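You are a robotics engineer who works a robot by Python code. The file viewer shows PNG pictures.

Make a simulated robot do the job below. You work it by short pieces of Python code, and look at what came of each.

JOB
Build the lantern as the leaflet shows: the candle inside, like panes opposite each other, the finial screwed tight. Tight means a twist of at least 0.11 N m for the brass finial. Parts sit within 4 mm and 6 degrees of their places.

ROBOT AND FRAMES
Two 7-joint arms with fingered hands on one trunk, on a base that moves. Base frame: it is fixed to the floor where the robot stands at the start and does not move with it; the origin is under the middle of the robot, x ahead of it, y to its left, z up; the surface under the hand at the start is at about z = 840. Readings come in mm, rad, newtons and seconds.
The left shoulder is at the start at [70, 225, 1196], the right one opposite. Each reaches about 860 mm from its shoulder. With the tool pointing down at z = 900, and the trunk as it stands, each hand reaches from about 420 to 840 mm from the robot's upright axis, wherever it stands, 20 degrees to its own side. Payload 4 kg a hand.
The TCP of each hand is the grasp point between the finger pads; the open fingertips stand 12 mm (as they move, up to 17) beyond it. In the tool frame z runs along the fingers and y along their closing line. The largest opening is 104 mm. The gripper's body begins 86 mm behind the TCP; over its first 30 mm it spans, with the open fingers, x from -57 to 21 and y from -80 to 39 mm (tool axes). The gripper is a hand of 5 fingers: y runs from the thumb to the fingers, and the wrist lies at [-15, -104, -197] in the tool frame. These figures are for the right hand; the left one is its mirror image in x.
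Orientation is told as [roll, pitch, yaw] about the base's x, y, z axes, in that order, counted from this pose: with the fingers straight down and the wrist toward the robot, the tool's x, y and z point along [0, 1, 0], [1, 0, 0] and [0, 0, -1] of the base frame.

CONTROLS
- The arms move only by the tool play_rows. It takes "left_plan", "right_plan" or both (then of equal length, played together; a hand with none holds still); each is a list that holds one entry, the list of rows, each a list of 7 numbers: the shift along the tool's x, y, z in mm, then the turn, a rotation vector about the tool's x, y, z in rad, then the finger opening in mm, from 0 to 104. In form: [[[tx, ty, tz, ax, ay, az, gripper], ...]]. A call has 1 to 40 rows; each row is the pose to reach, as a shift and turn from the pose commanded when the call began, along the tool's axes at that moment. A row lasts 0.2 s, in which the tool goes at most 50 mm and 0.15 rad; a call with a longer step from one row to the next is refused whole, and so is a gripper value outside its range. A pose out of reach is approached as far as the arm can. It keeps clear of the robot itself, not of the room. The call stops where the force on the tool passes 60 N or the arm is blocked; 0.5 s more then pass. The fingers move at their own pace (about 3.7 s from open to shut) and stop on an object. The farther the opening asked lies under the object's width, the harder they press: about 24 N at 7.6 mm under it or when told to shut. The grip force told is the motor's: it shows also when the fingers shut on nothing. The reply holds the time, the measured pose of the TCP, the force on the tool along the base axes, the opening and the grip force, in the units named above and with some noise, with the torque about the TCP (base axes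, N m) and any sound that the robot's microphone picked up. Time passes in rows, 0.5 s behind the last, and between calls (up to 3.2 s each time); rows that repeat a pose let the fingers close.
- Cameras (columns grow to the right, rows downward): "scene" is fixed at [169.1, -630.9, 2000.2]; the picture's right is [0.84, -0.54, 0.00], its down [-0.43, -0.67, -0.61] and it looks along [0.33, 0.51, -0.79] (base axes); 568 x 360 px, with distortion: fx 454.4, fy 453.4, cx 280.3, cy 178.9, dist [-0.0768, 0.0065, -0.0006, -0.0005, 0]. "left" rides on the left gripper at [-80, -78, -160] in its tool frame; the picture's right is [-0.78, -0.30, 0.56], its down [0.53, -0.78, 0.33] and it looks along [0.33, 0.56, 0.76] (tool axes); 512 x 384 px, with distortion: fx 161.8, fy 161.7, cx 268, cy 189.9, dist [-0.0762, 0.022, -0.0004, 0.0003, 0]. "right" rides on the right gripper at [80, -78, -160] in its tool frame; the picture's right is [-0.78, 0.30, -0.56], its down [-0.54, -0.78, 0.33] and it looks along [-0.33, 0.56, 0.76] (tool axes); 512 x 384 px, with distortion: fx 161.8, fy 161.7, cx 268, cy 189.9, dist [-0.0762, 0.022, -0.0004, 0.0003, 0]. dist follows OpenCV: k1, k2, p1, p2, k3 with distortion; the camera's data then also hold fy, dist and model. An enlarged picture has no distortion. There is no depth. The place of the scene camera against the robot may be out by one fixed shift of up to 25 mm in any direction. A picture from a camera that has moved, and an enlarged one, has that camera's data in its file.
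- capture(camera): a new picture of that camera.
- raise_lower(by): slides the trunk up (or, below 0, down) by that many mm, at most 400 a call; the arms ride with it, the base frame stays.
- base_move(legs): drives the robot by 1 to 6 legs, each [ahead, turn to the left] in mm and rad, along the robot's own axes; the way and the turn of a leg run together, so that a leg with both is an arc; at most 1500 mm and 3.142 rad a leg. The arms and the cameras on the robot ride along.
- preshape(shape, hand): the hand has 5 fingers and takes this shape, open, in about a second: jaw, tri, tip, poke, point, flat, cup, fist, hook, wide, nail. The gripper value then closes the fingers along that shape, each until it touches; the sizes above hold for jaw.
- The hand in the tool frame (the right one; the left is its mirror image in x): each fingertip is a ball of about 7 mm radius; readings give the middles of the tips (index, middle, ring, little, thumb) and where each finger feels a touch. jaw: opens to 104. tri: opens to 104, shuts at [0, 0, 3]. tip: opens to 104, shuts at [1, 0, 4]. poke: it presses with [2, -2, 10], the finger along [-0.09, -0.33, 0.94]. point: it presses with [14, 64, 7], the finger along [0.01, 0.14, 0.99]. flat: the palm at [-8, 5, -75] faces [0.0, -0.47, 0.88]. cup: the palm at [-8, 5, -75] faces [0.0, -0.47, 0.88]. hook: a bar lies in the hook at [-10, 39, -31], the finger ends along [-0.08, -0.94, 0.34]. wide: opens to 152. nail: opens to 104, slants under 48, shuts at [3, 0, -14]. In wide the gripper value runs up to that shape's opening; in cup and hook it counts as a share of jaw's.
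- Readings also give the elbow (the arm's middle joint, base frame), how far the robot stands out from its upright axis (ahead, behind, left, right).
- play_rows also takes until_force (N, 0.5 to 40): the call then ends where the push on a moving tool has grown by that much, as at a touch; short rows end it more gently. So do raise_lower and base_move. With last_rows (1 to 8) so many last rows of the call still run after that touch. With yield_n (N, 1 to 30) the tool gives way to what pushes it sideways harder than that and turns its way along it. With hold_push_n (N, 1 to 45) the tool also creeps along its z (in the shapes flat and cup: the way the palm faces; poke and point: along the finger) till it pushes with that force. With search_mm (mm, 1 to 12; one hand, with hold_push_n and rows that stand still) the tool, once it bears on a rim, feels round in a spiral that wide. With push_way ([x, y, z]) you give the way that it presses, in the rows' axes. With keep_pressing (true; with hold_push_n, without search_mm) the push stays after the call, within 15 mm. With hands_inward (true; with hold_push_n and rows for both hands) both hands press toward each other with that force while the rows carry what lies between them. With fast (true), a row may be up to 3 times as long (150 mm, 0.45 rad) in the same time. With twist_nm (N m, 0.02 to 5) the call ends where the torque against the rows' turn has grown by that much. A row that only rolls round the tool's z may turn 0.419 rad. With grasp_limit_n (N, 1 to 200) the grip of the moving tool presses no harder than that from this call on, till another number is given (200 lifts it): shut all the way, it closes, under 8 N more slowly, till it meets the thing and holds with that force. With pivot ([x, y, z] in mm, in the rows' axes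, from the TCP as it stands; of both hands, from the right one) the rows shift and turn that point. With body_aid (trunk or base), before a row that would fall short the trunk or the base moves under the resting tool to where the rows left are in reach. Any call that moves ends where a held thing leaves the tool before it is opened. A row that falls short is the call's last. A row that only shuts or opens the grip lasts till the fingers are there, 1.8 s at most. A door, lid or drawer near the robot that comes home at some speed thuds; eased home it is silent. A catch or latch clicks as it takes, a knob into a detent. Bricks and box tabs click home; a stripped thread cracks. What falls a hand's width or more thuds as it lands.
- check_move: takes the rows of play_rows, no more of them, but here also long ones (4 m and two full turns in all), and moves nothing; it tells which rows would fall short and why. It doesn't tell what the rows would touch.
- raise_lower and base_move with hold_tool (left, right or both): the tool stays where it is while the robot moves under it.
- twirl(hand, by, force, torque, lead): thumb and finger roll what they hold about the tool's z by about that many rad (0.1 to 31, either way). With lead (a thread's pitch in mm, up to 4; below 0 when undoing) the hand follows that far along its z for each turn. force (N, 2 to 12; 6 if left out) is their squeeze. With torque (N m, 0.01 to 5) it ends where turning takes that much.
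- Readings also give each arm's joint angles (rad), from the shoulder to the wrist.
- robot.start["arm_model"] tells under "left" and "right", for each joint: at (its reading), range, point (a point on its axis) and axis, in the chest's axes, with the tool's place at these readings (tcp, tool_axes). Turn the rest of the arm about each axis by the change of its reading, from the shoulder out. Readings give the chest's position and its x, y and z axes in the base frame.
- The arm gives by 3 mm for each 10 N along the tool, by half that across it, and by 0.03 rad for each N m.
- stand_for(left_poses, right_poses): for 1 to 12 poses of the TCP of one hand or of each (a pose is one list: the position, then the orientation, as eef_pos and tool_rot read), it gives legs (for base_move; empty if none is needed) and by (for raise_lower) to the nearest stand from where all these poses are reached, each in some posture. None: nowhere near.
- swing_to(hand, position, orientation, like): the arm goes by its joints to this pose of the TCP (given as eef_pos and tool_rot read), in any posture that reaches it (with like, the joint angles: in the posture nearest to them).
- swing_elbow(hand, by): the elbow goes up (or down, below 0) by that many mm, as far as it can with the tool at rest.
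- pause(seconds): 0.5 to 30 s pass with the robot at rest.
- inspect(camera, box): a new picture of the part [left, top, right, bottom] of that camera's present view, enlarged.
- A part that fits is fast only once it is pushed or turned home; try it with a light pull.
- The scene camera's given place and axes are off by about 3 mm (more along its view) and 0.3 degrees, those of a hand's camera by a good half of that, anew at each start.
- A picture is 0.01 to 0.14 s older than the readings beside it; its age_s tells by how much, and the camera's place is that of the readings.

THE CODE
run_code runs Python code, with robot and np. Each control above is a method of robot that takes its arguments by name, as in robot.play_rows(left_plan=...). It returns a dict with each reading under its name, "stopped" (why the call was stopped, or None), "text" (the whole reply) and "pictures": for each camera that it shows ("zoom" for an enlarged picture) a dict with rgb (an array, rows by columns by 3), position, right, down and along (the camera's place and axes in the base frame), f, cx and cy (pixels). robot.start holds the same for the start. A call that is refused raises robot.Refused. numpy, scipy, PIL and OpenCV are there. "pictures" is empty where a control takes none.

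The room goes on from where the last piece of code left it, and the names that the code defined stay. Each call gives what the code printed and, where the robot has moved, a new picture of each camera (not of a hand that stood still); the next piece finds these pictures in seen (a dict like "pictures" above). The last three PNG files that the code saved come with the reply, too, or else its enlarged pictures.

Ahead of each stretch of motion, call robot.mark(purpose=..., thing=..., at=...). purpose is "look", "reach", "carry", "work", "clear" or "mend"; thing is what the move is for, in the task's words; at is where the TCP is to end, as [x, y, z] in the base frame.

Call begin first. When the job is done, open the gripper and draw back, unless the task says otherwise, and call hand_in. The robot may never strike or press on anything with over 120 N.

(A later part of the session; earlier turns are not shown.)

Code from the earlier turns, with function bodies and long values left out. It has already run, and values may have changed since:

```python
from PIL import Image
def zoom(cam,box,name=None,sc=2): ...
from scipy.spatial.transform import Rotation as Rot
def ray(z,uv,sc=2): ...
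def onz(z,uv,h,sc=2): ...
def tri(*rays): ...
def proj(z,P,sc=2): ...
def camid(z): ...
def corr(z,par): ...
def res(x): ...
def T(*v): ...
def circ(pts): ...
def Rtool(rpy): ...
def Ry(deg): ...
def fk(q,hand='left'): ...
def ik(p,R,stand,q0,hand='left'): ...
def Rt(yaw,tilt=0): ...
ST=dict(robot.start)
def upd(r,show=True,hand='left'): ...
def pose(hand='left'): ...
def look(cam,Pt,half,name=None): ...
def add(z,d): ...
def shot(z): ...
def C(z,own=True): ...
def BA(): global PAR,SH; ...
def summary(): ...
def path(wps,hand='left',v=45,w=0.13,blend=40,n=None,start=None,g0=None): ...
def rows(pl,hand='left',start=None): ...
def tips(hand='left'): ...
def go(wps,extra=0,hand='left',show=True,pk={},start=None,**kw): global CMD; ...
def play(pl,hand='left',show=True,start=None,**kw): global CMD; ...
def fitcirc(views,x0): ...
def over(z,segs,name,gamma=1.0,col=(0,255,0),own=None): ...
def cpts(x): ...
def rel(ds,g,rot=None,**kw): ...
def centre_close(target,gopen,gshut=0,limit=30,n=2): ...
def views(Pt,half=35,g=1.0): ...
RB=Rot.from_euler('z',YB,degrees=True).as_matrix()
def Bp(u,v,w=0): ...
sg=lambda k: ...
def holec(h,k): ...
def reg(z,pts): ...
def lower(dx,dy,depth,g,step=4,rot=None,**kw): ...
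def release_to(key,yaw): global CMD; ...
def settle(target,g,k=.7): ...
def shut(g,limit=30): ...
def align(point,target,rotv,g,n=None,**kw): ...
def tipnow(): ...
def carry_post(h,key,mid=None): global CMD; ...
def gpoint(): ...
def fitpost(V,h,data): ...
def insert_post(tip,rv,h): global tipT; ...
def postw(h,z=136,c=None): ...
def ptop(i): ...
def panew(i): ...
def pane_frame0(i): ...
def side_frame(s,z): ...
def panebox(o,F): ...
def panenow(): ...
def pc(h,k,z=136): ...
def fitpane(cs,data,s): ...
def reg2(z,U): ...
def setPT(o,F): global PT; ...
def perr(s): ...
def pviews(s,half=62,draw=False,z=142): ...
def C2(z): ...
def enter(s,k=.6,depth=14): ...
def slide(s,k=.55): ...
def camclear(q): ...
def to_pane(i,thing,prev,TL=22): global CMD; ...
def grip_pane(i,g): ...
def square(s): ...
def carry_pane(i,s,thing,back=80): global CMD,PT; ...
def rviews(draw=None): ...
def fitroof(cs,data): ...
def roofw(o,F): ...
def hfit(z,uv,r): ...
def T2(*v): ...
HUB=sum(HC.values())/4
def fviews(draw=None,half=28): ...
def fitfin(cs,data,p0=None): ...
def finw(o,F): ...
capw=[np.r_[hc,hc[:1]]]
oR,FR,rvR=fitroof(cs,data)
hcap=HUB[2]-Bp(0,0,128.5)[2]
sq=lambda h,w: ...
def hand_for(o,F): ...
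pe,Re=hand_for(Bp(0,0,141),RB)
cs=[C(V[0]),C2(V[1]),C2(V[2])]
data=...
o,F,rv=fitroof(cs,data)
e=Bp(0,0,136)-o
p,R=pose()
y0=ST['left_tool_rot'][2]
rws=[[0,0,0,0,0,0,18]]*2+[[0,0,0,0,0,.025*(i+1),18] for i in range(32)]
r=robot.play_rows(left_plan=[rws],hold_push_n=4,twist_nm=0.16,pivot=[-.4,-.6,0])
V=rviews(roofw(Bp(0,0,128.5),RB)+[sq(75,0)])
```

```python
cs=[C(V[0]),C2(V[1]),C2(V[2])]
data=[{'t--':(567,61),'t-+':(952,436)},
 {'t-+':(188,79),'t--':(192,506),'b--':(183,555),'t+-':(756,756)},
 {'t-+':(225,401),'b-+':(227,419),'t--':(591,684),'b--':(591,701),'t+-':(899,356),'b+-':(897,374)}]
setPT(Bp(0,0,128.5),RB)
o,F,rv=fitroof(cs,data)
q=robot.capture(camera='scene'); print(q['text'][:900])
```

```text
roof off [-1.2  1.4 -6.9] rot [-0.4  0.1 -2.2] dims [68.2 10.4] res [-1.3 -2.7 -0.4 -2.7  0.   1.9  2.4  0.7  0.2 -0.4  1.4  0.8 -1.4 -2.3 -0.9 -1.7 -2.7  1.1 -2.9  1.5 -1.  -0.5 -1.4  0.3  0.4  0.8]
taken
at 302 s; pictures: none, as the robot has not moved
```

```python
upd(robot.pause(seconds=0.5));
```

```text
t 302.2 stop None | pos [481.9, -145.1, 1085.6] rot [ -0.1  -0.3 -85.7] F [0.4, 0.0, -0.7] M [-0.05, 0.04, 0.14] gap 22.1 grip 11.7
    left_mean force: [0.79, -0.13, -0.71]
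    left_touch: [[-8.1, 13.9, 4.3], [5.7, 11.1, 4.3], -, -, [-0.4, -15.2, 2.6]]
    right_mean force: [0.07, -0.09, -0.3]
at 302 s; pictures: scene
```

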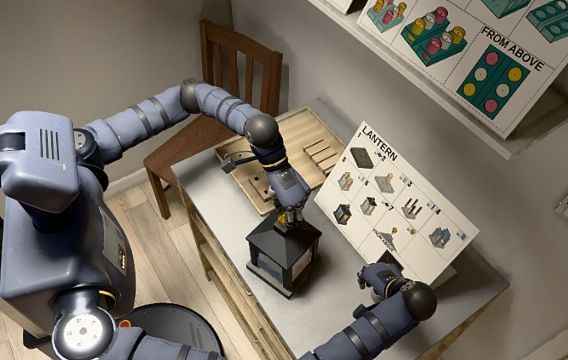

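```python
p,R=CMD=pose()
robot.mark(purpose='clear',thing='finial',at=[float(x) for x in p])
Rz=lambda d:Rot.from_euler('z',np.radians(d)).as_matrix()
pl=[(p+np.array([.5,-.3,0])*s,Rz(6*s)@R,18) for s in (1/3,2/3,1)]
pl+=[(pl[-1][0],pl[-1][1],48)]
play(pl)
V=rviews(roofw(Bp(0,0,128.5),RB)+[sq(75,0)])
```

```text
t 304.3 stop None | pos [484.3, -144.5, 1085.3] rot [ -0.2  -0.3 -80. ] F [-0.5, 0.1, -0.5] M [0.0, 0.01, 0.01] gap 48.5 grip 0.1
    left joints allow a turn about the tool's z of: [2.618, -3.316]
    err [ 1.9  0.9 -0.3] [-0.   0.1 -0.3]
at 304 s; pictures: scene, left, a.png, b.png, c.png
```

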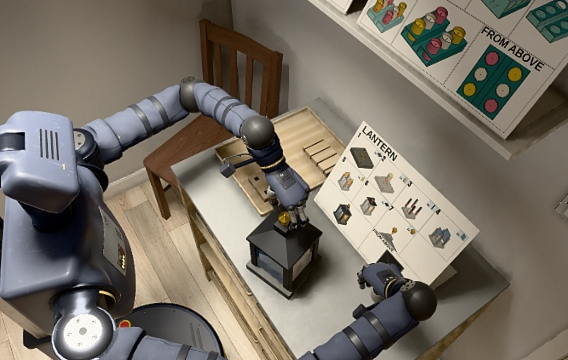

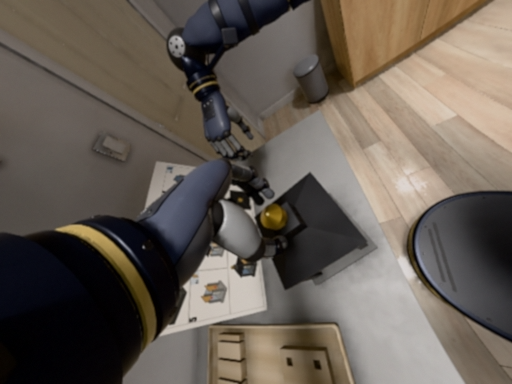

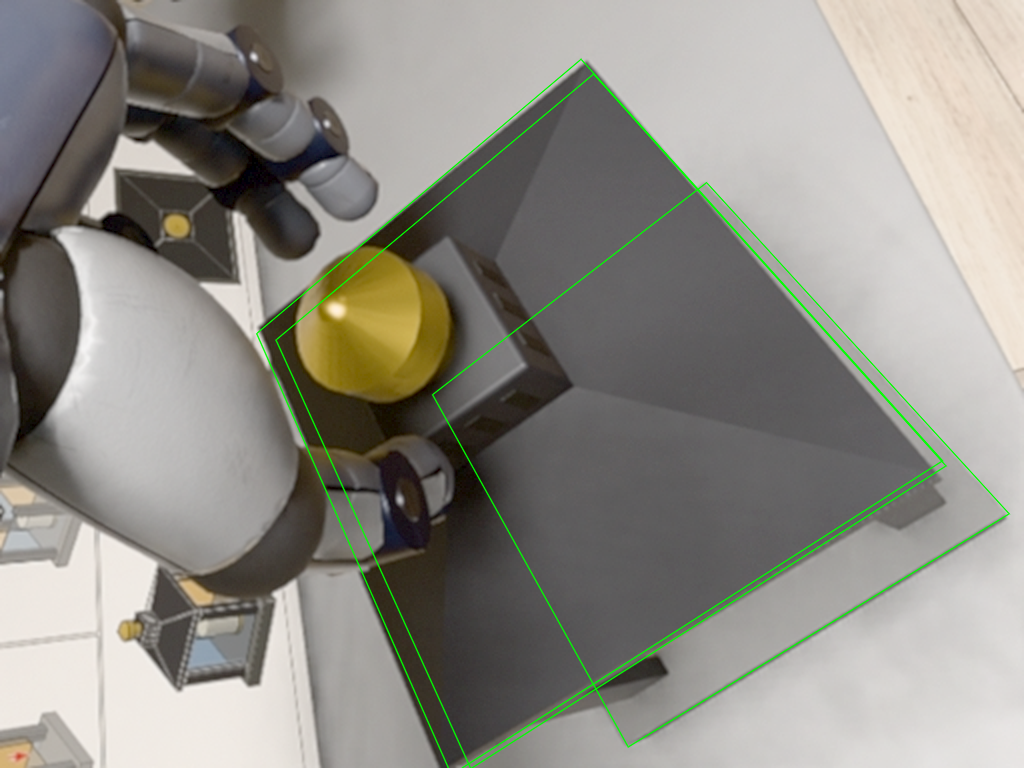

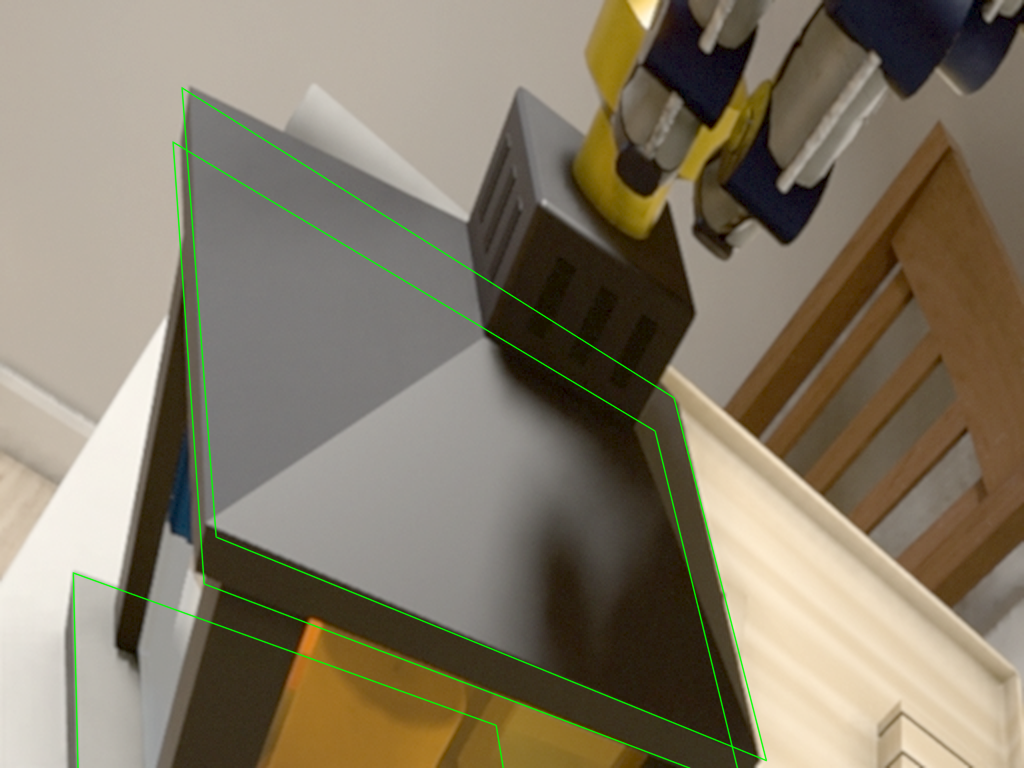

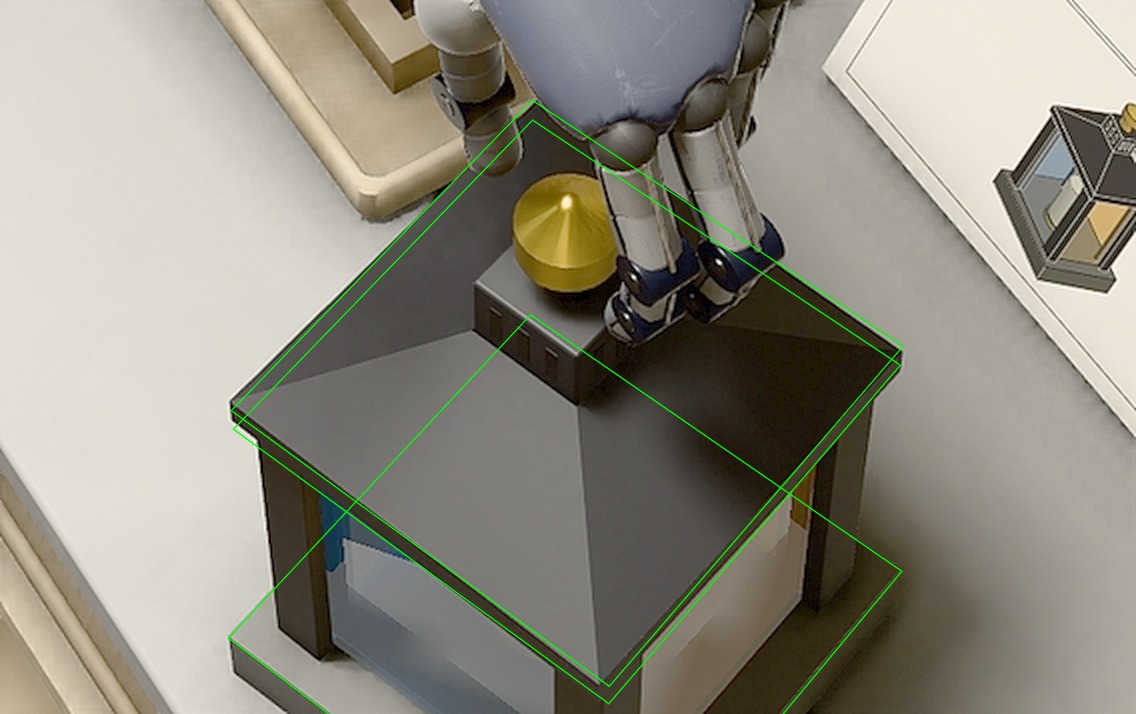

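```python
p,R=CMD=pose()
pe=p+[-25,150,85]
robot.mark(purpose='clear',thing='finial',at=[float(x) for x in pe])
go([(p+[0,0,65],R,70),(pe,Rt(-62),70)],pk=dict(blend=25))
V=[look('left',Bp(0,0,95),135),look('right',Bp(0,0,105),150),look('scene',Bp(0,0,95),135)]
for z,n in zip(V,'abc'): over(z,[],n+'.png',.65,own=C2(z))
```

```text
t 306.2 stop None | pos [458.2, 6.5, 1169.3] rot [  0.4  -0.2 -62.1] F [-0.1, 1.0, 0.5] M [0.02, 0.0, -0.01] gap 68.7 grip 0.0
    left joints allow a turn about the tool's z of: [3.142, -3.142]
    err [-1.1  1.  -1. ] [ 0.  -0.4 -0.1]
at 306 s; pictures: scene, left, a.png, b.png, c.png
```

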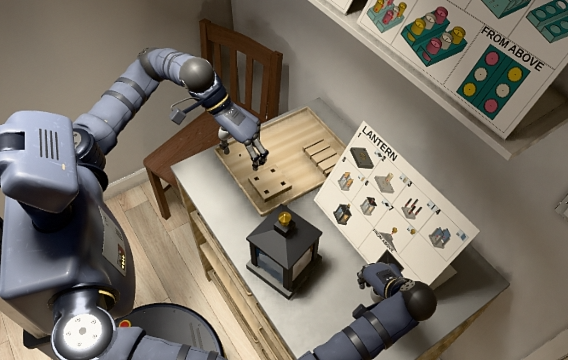

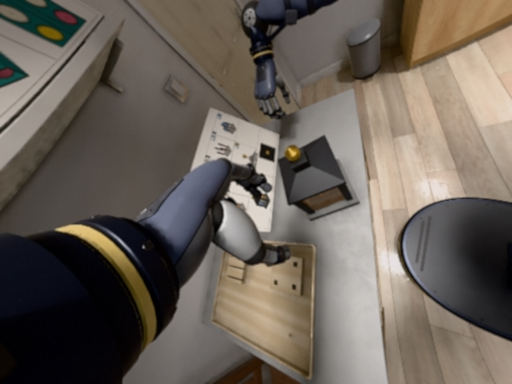

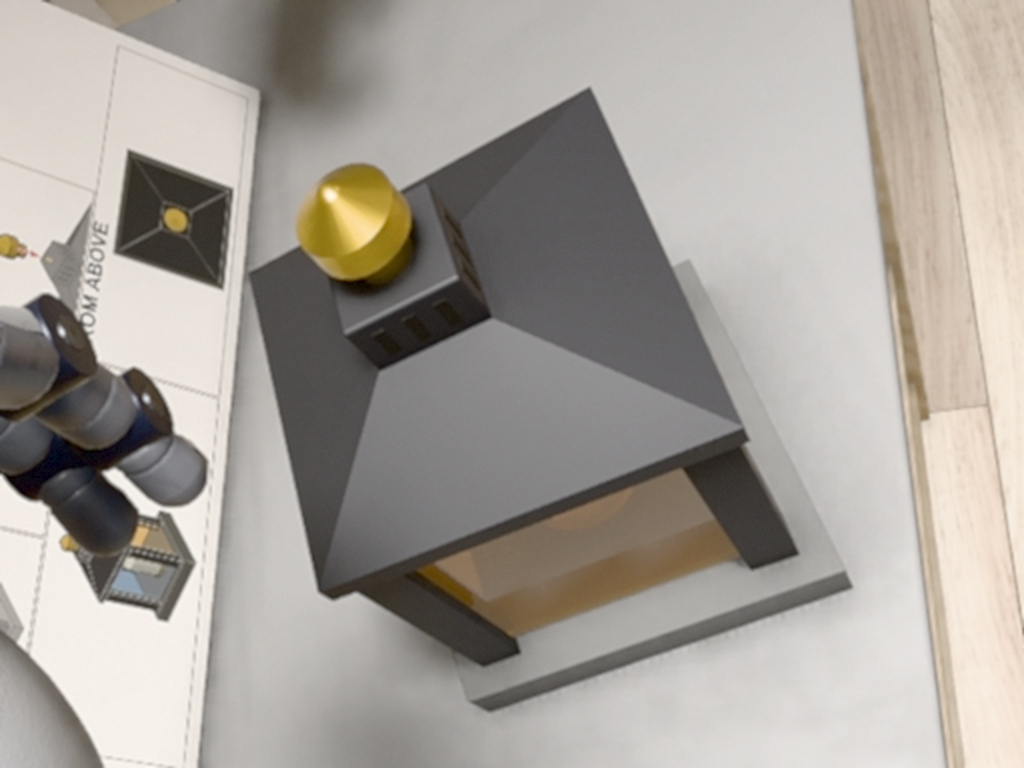

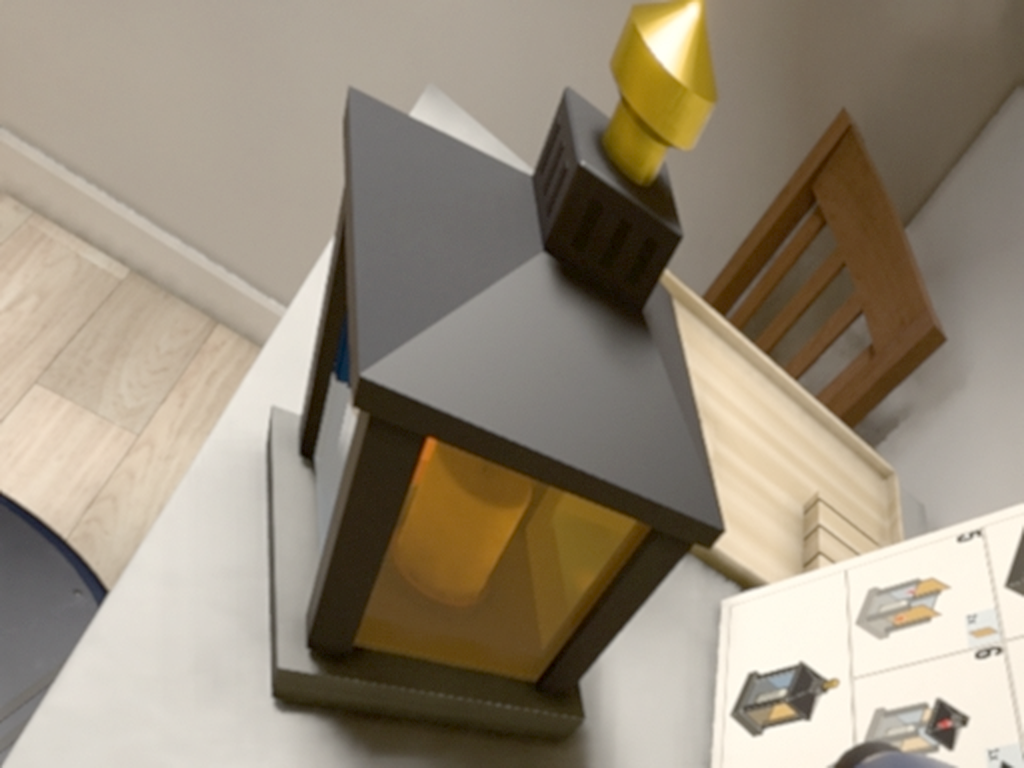

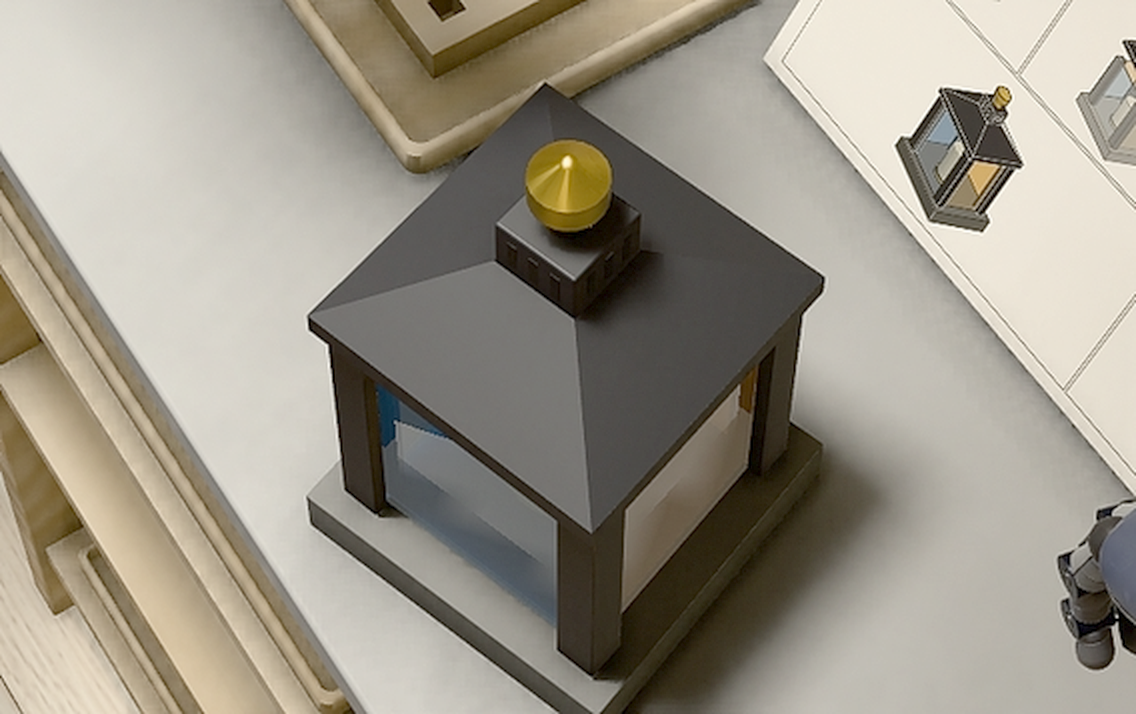

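```python
cs=[C(V[0]),C2(V[1]),C2(V[2])]
data=[{'t--':(589,87),'t-+':(743,425),'t++':(318,589),'t+-':(249,273),'b-+':(748,440),'b++':(332,600)},
 {'t-+':(351,86),'t--':(360,374),'b--':(355,406),'t+-':(725,530),'b+-':(710,547)},
 {'t-+':(308,316),'b-+':(309,330),'t--':(593,534),'t+-':(824,278),'b+-':(822,291),'t++':(547,83)}]
setPT(Bp(0,0,128.5),RB)
o,F,rv=fitroof(cs,data)
ft=o+F[:,2]*hcap; capn=[[ft+F@RB.T@(p-HUB) for p in capw[0]]]
z1=look('right',ft+[0,0,8],30); over(z1,capn+finw(ft,F),'a.png',.55,own=C2(z1))
s0=robot.start['pictures']['scene']['rgb']; s1=robot.capture(camera='scene')['pictures']['scene']['rgb']
Image.fromarray(np.hstack([s0,s1])).save('b.png')
```

```text
roof off [ 0.1  0.7 -7.6] rot [ 0.2 -0.1 -1.4] dims [67.9 10.3] res [-0.7 -0.2 -1.7  0.1 -0.5  2.  -1.8 -0.1  0.2 -1.3 -0.2 -0.8 -1.9  0.7 -0.1  1.1 -2.5 -0.7  0.   0.  -0.3  0.7  0.1 -0.3  0.8 -0.5 -1.9 -0.8 -0.3 -0.4 -0.3
  0.6 -1.9 -0.2 -0.3  0.6]
at 306 s; pictures: a.png, b.png
```

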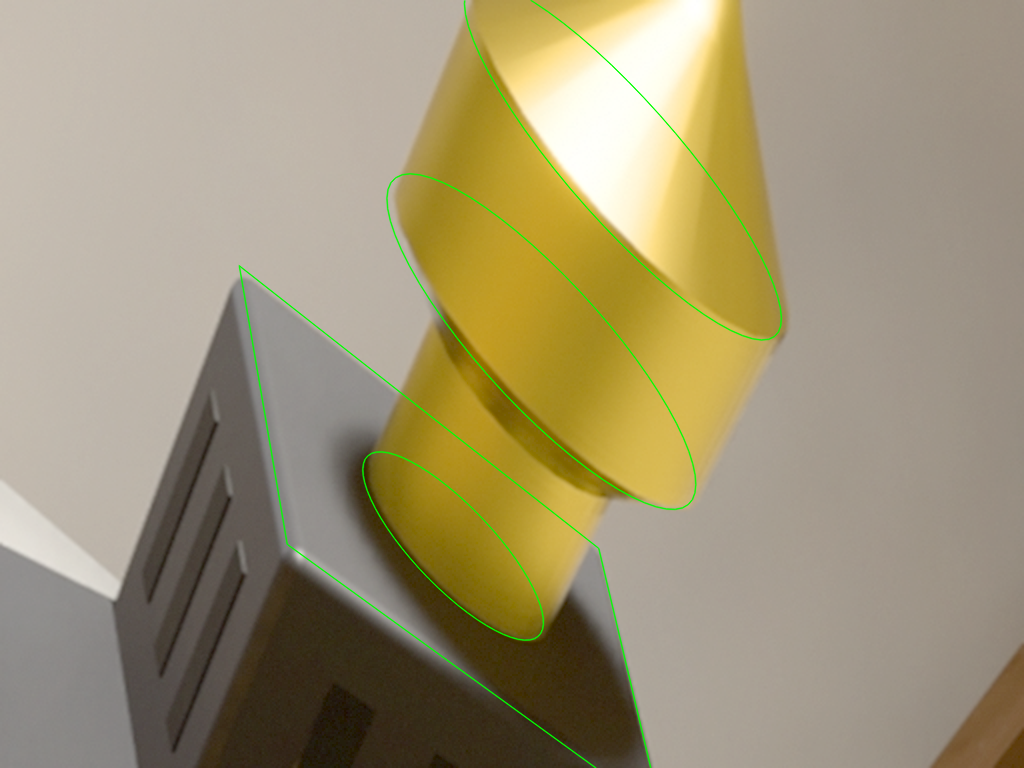

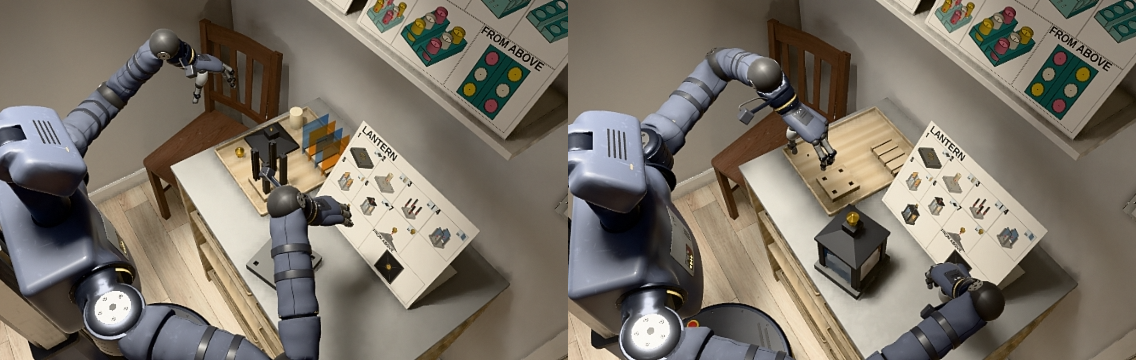

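Request:
hand_in()

```text
Handed in.
```

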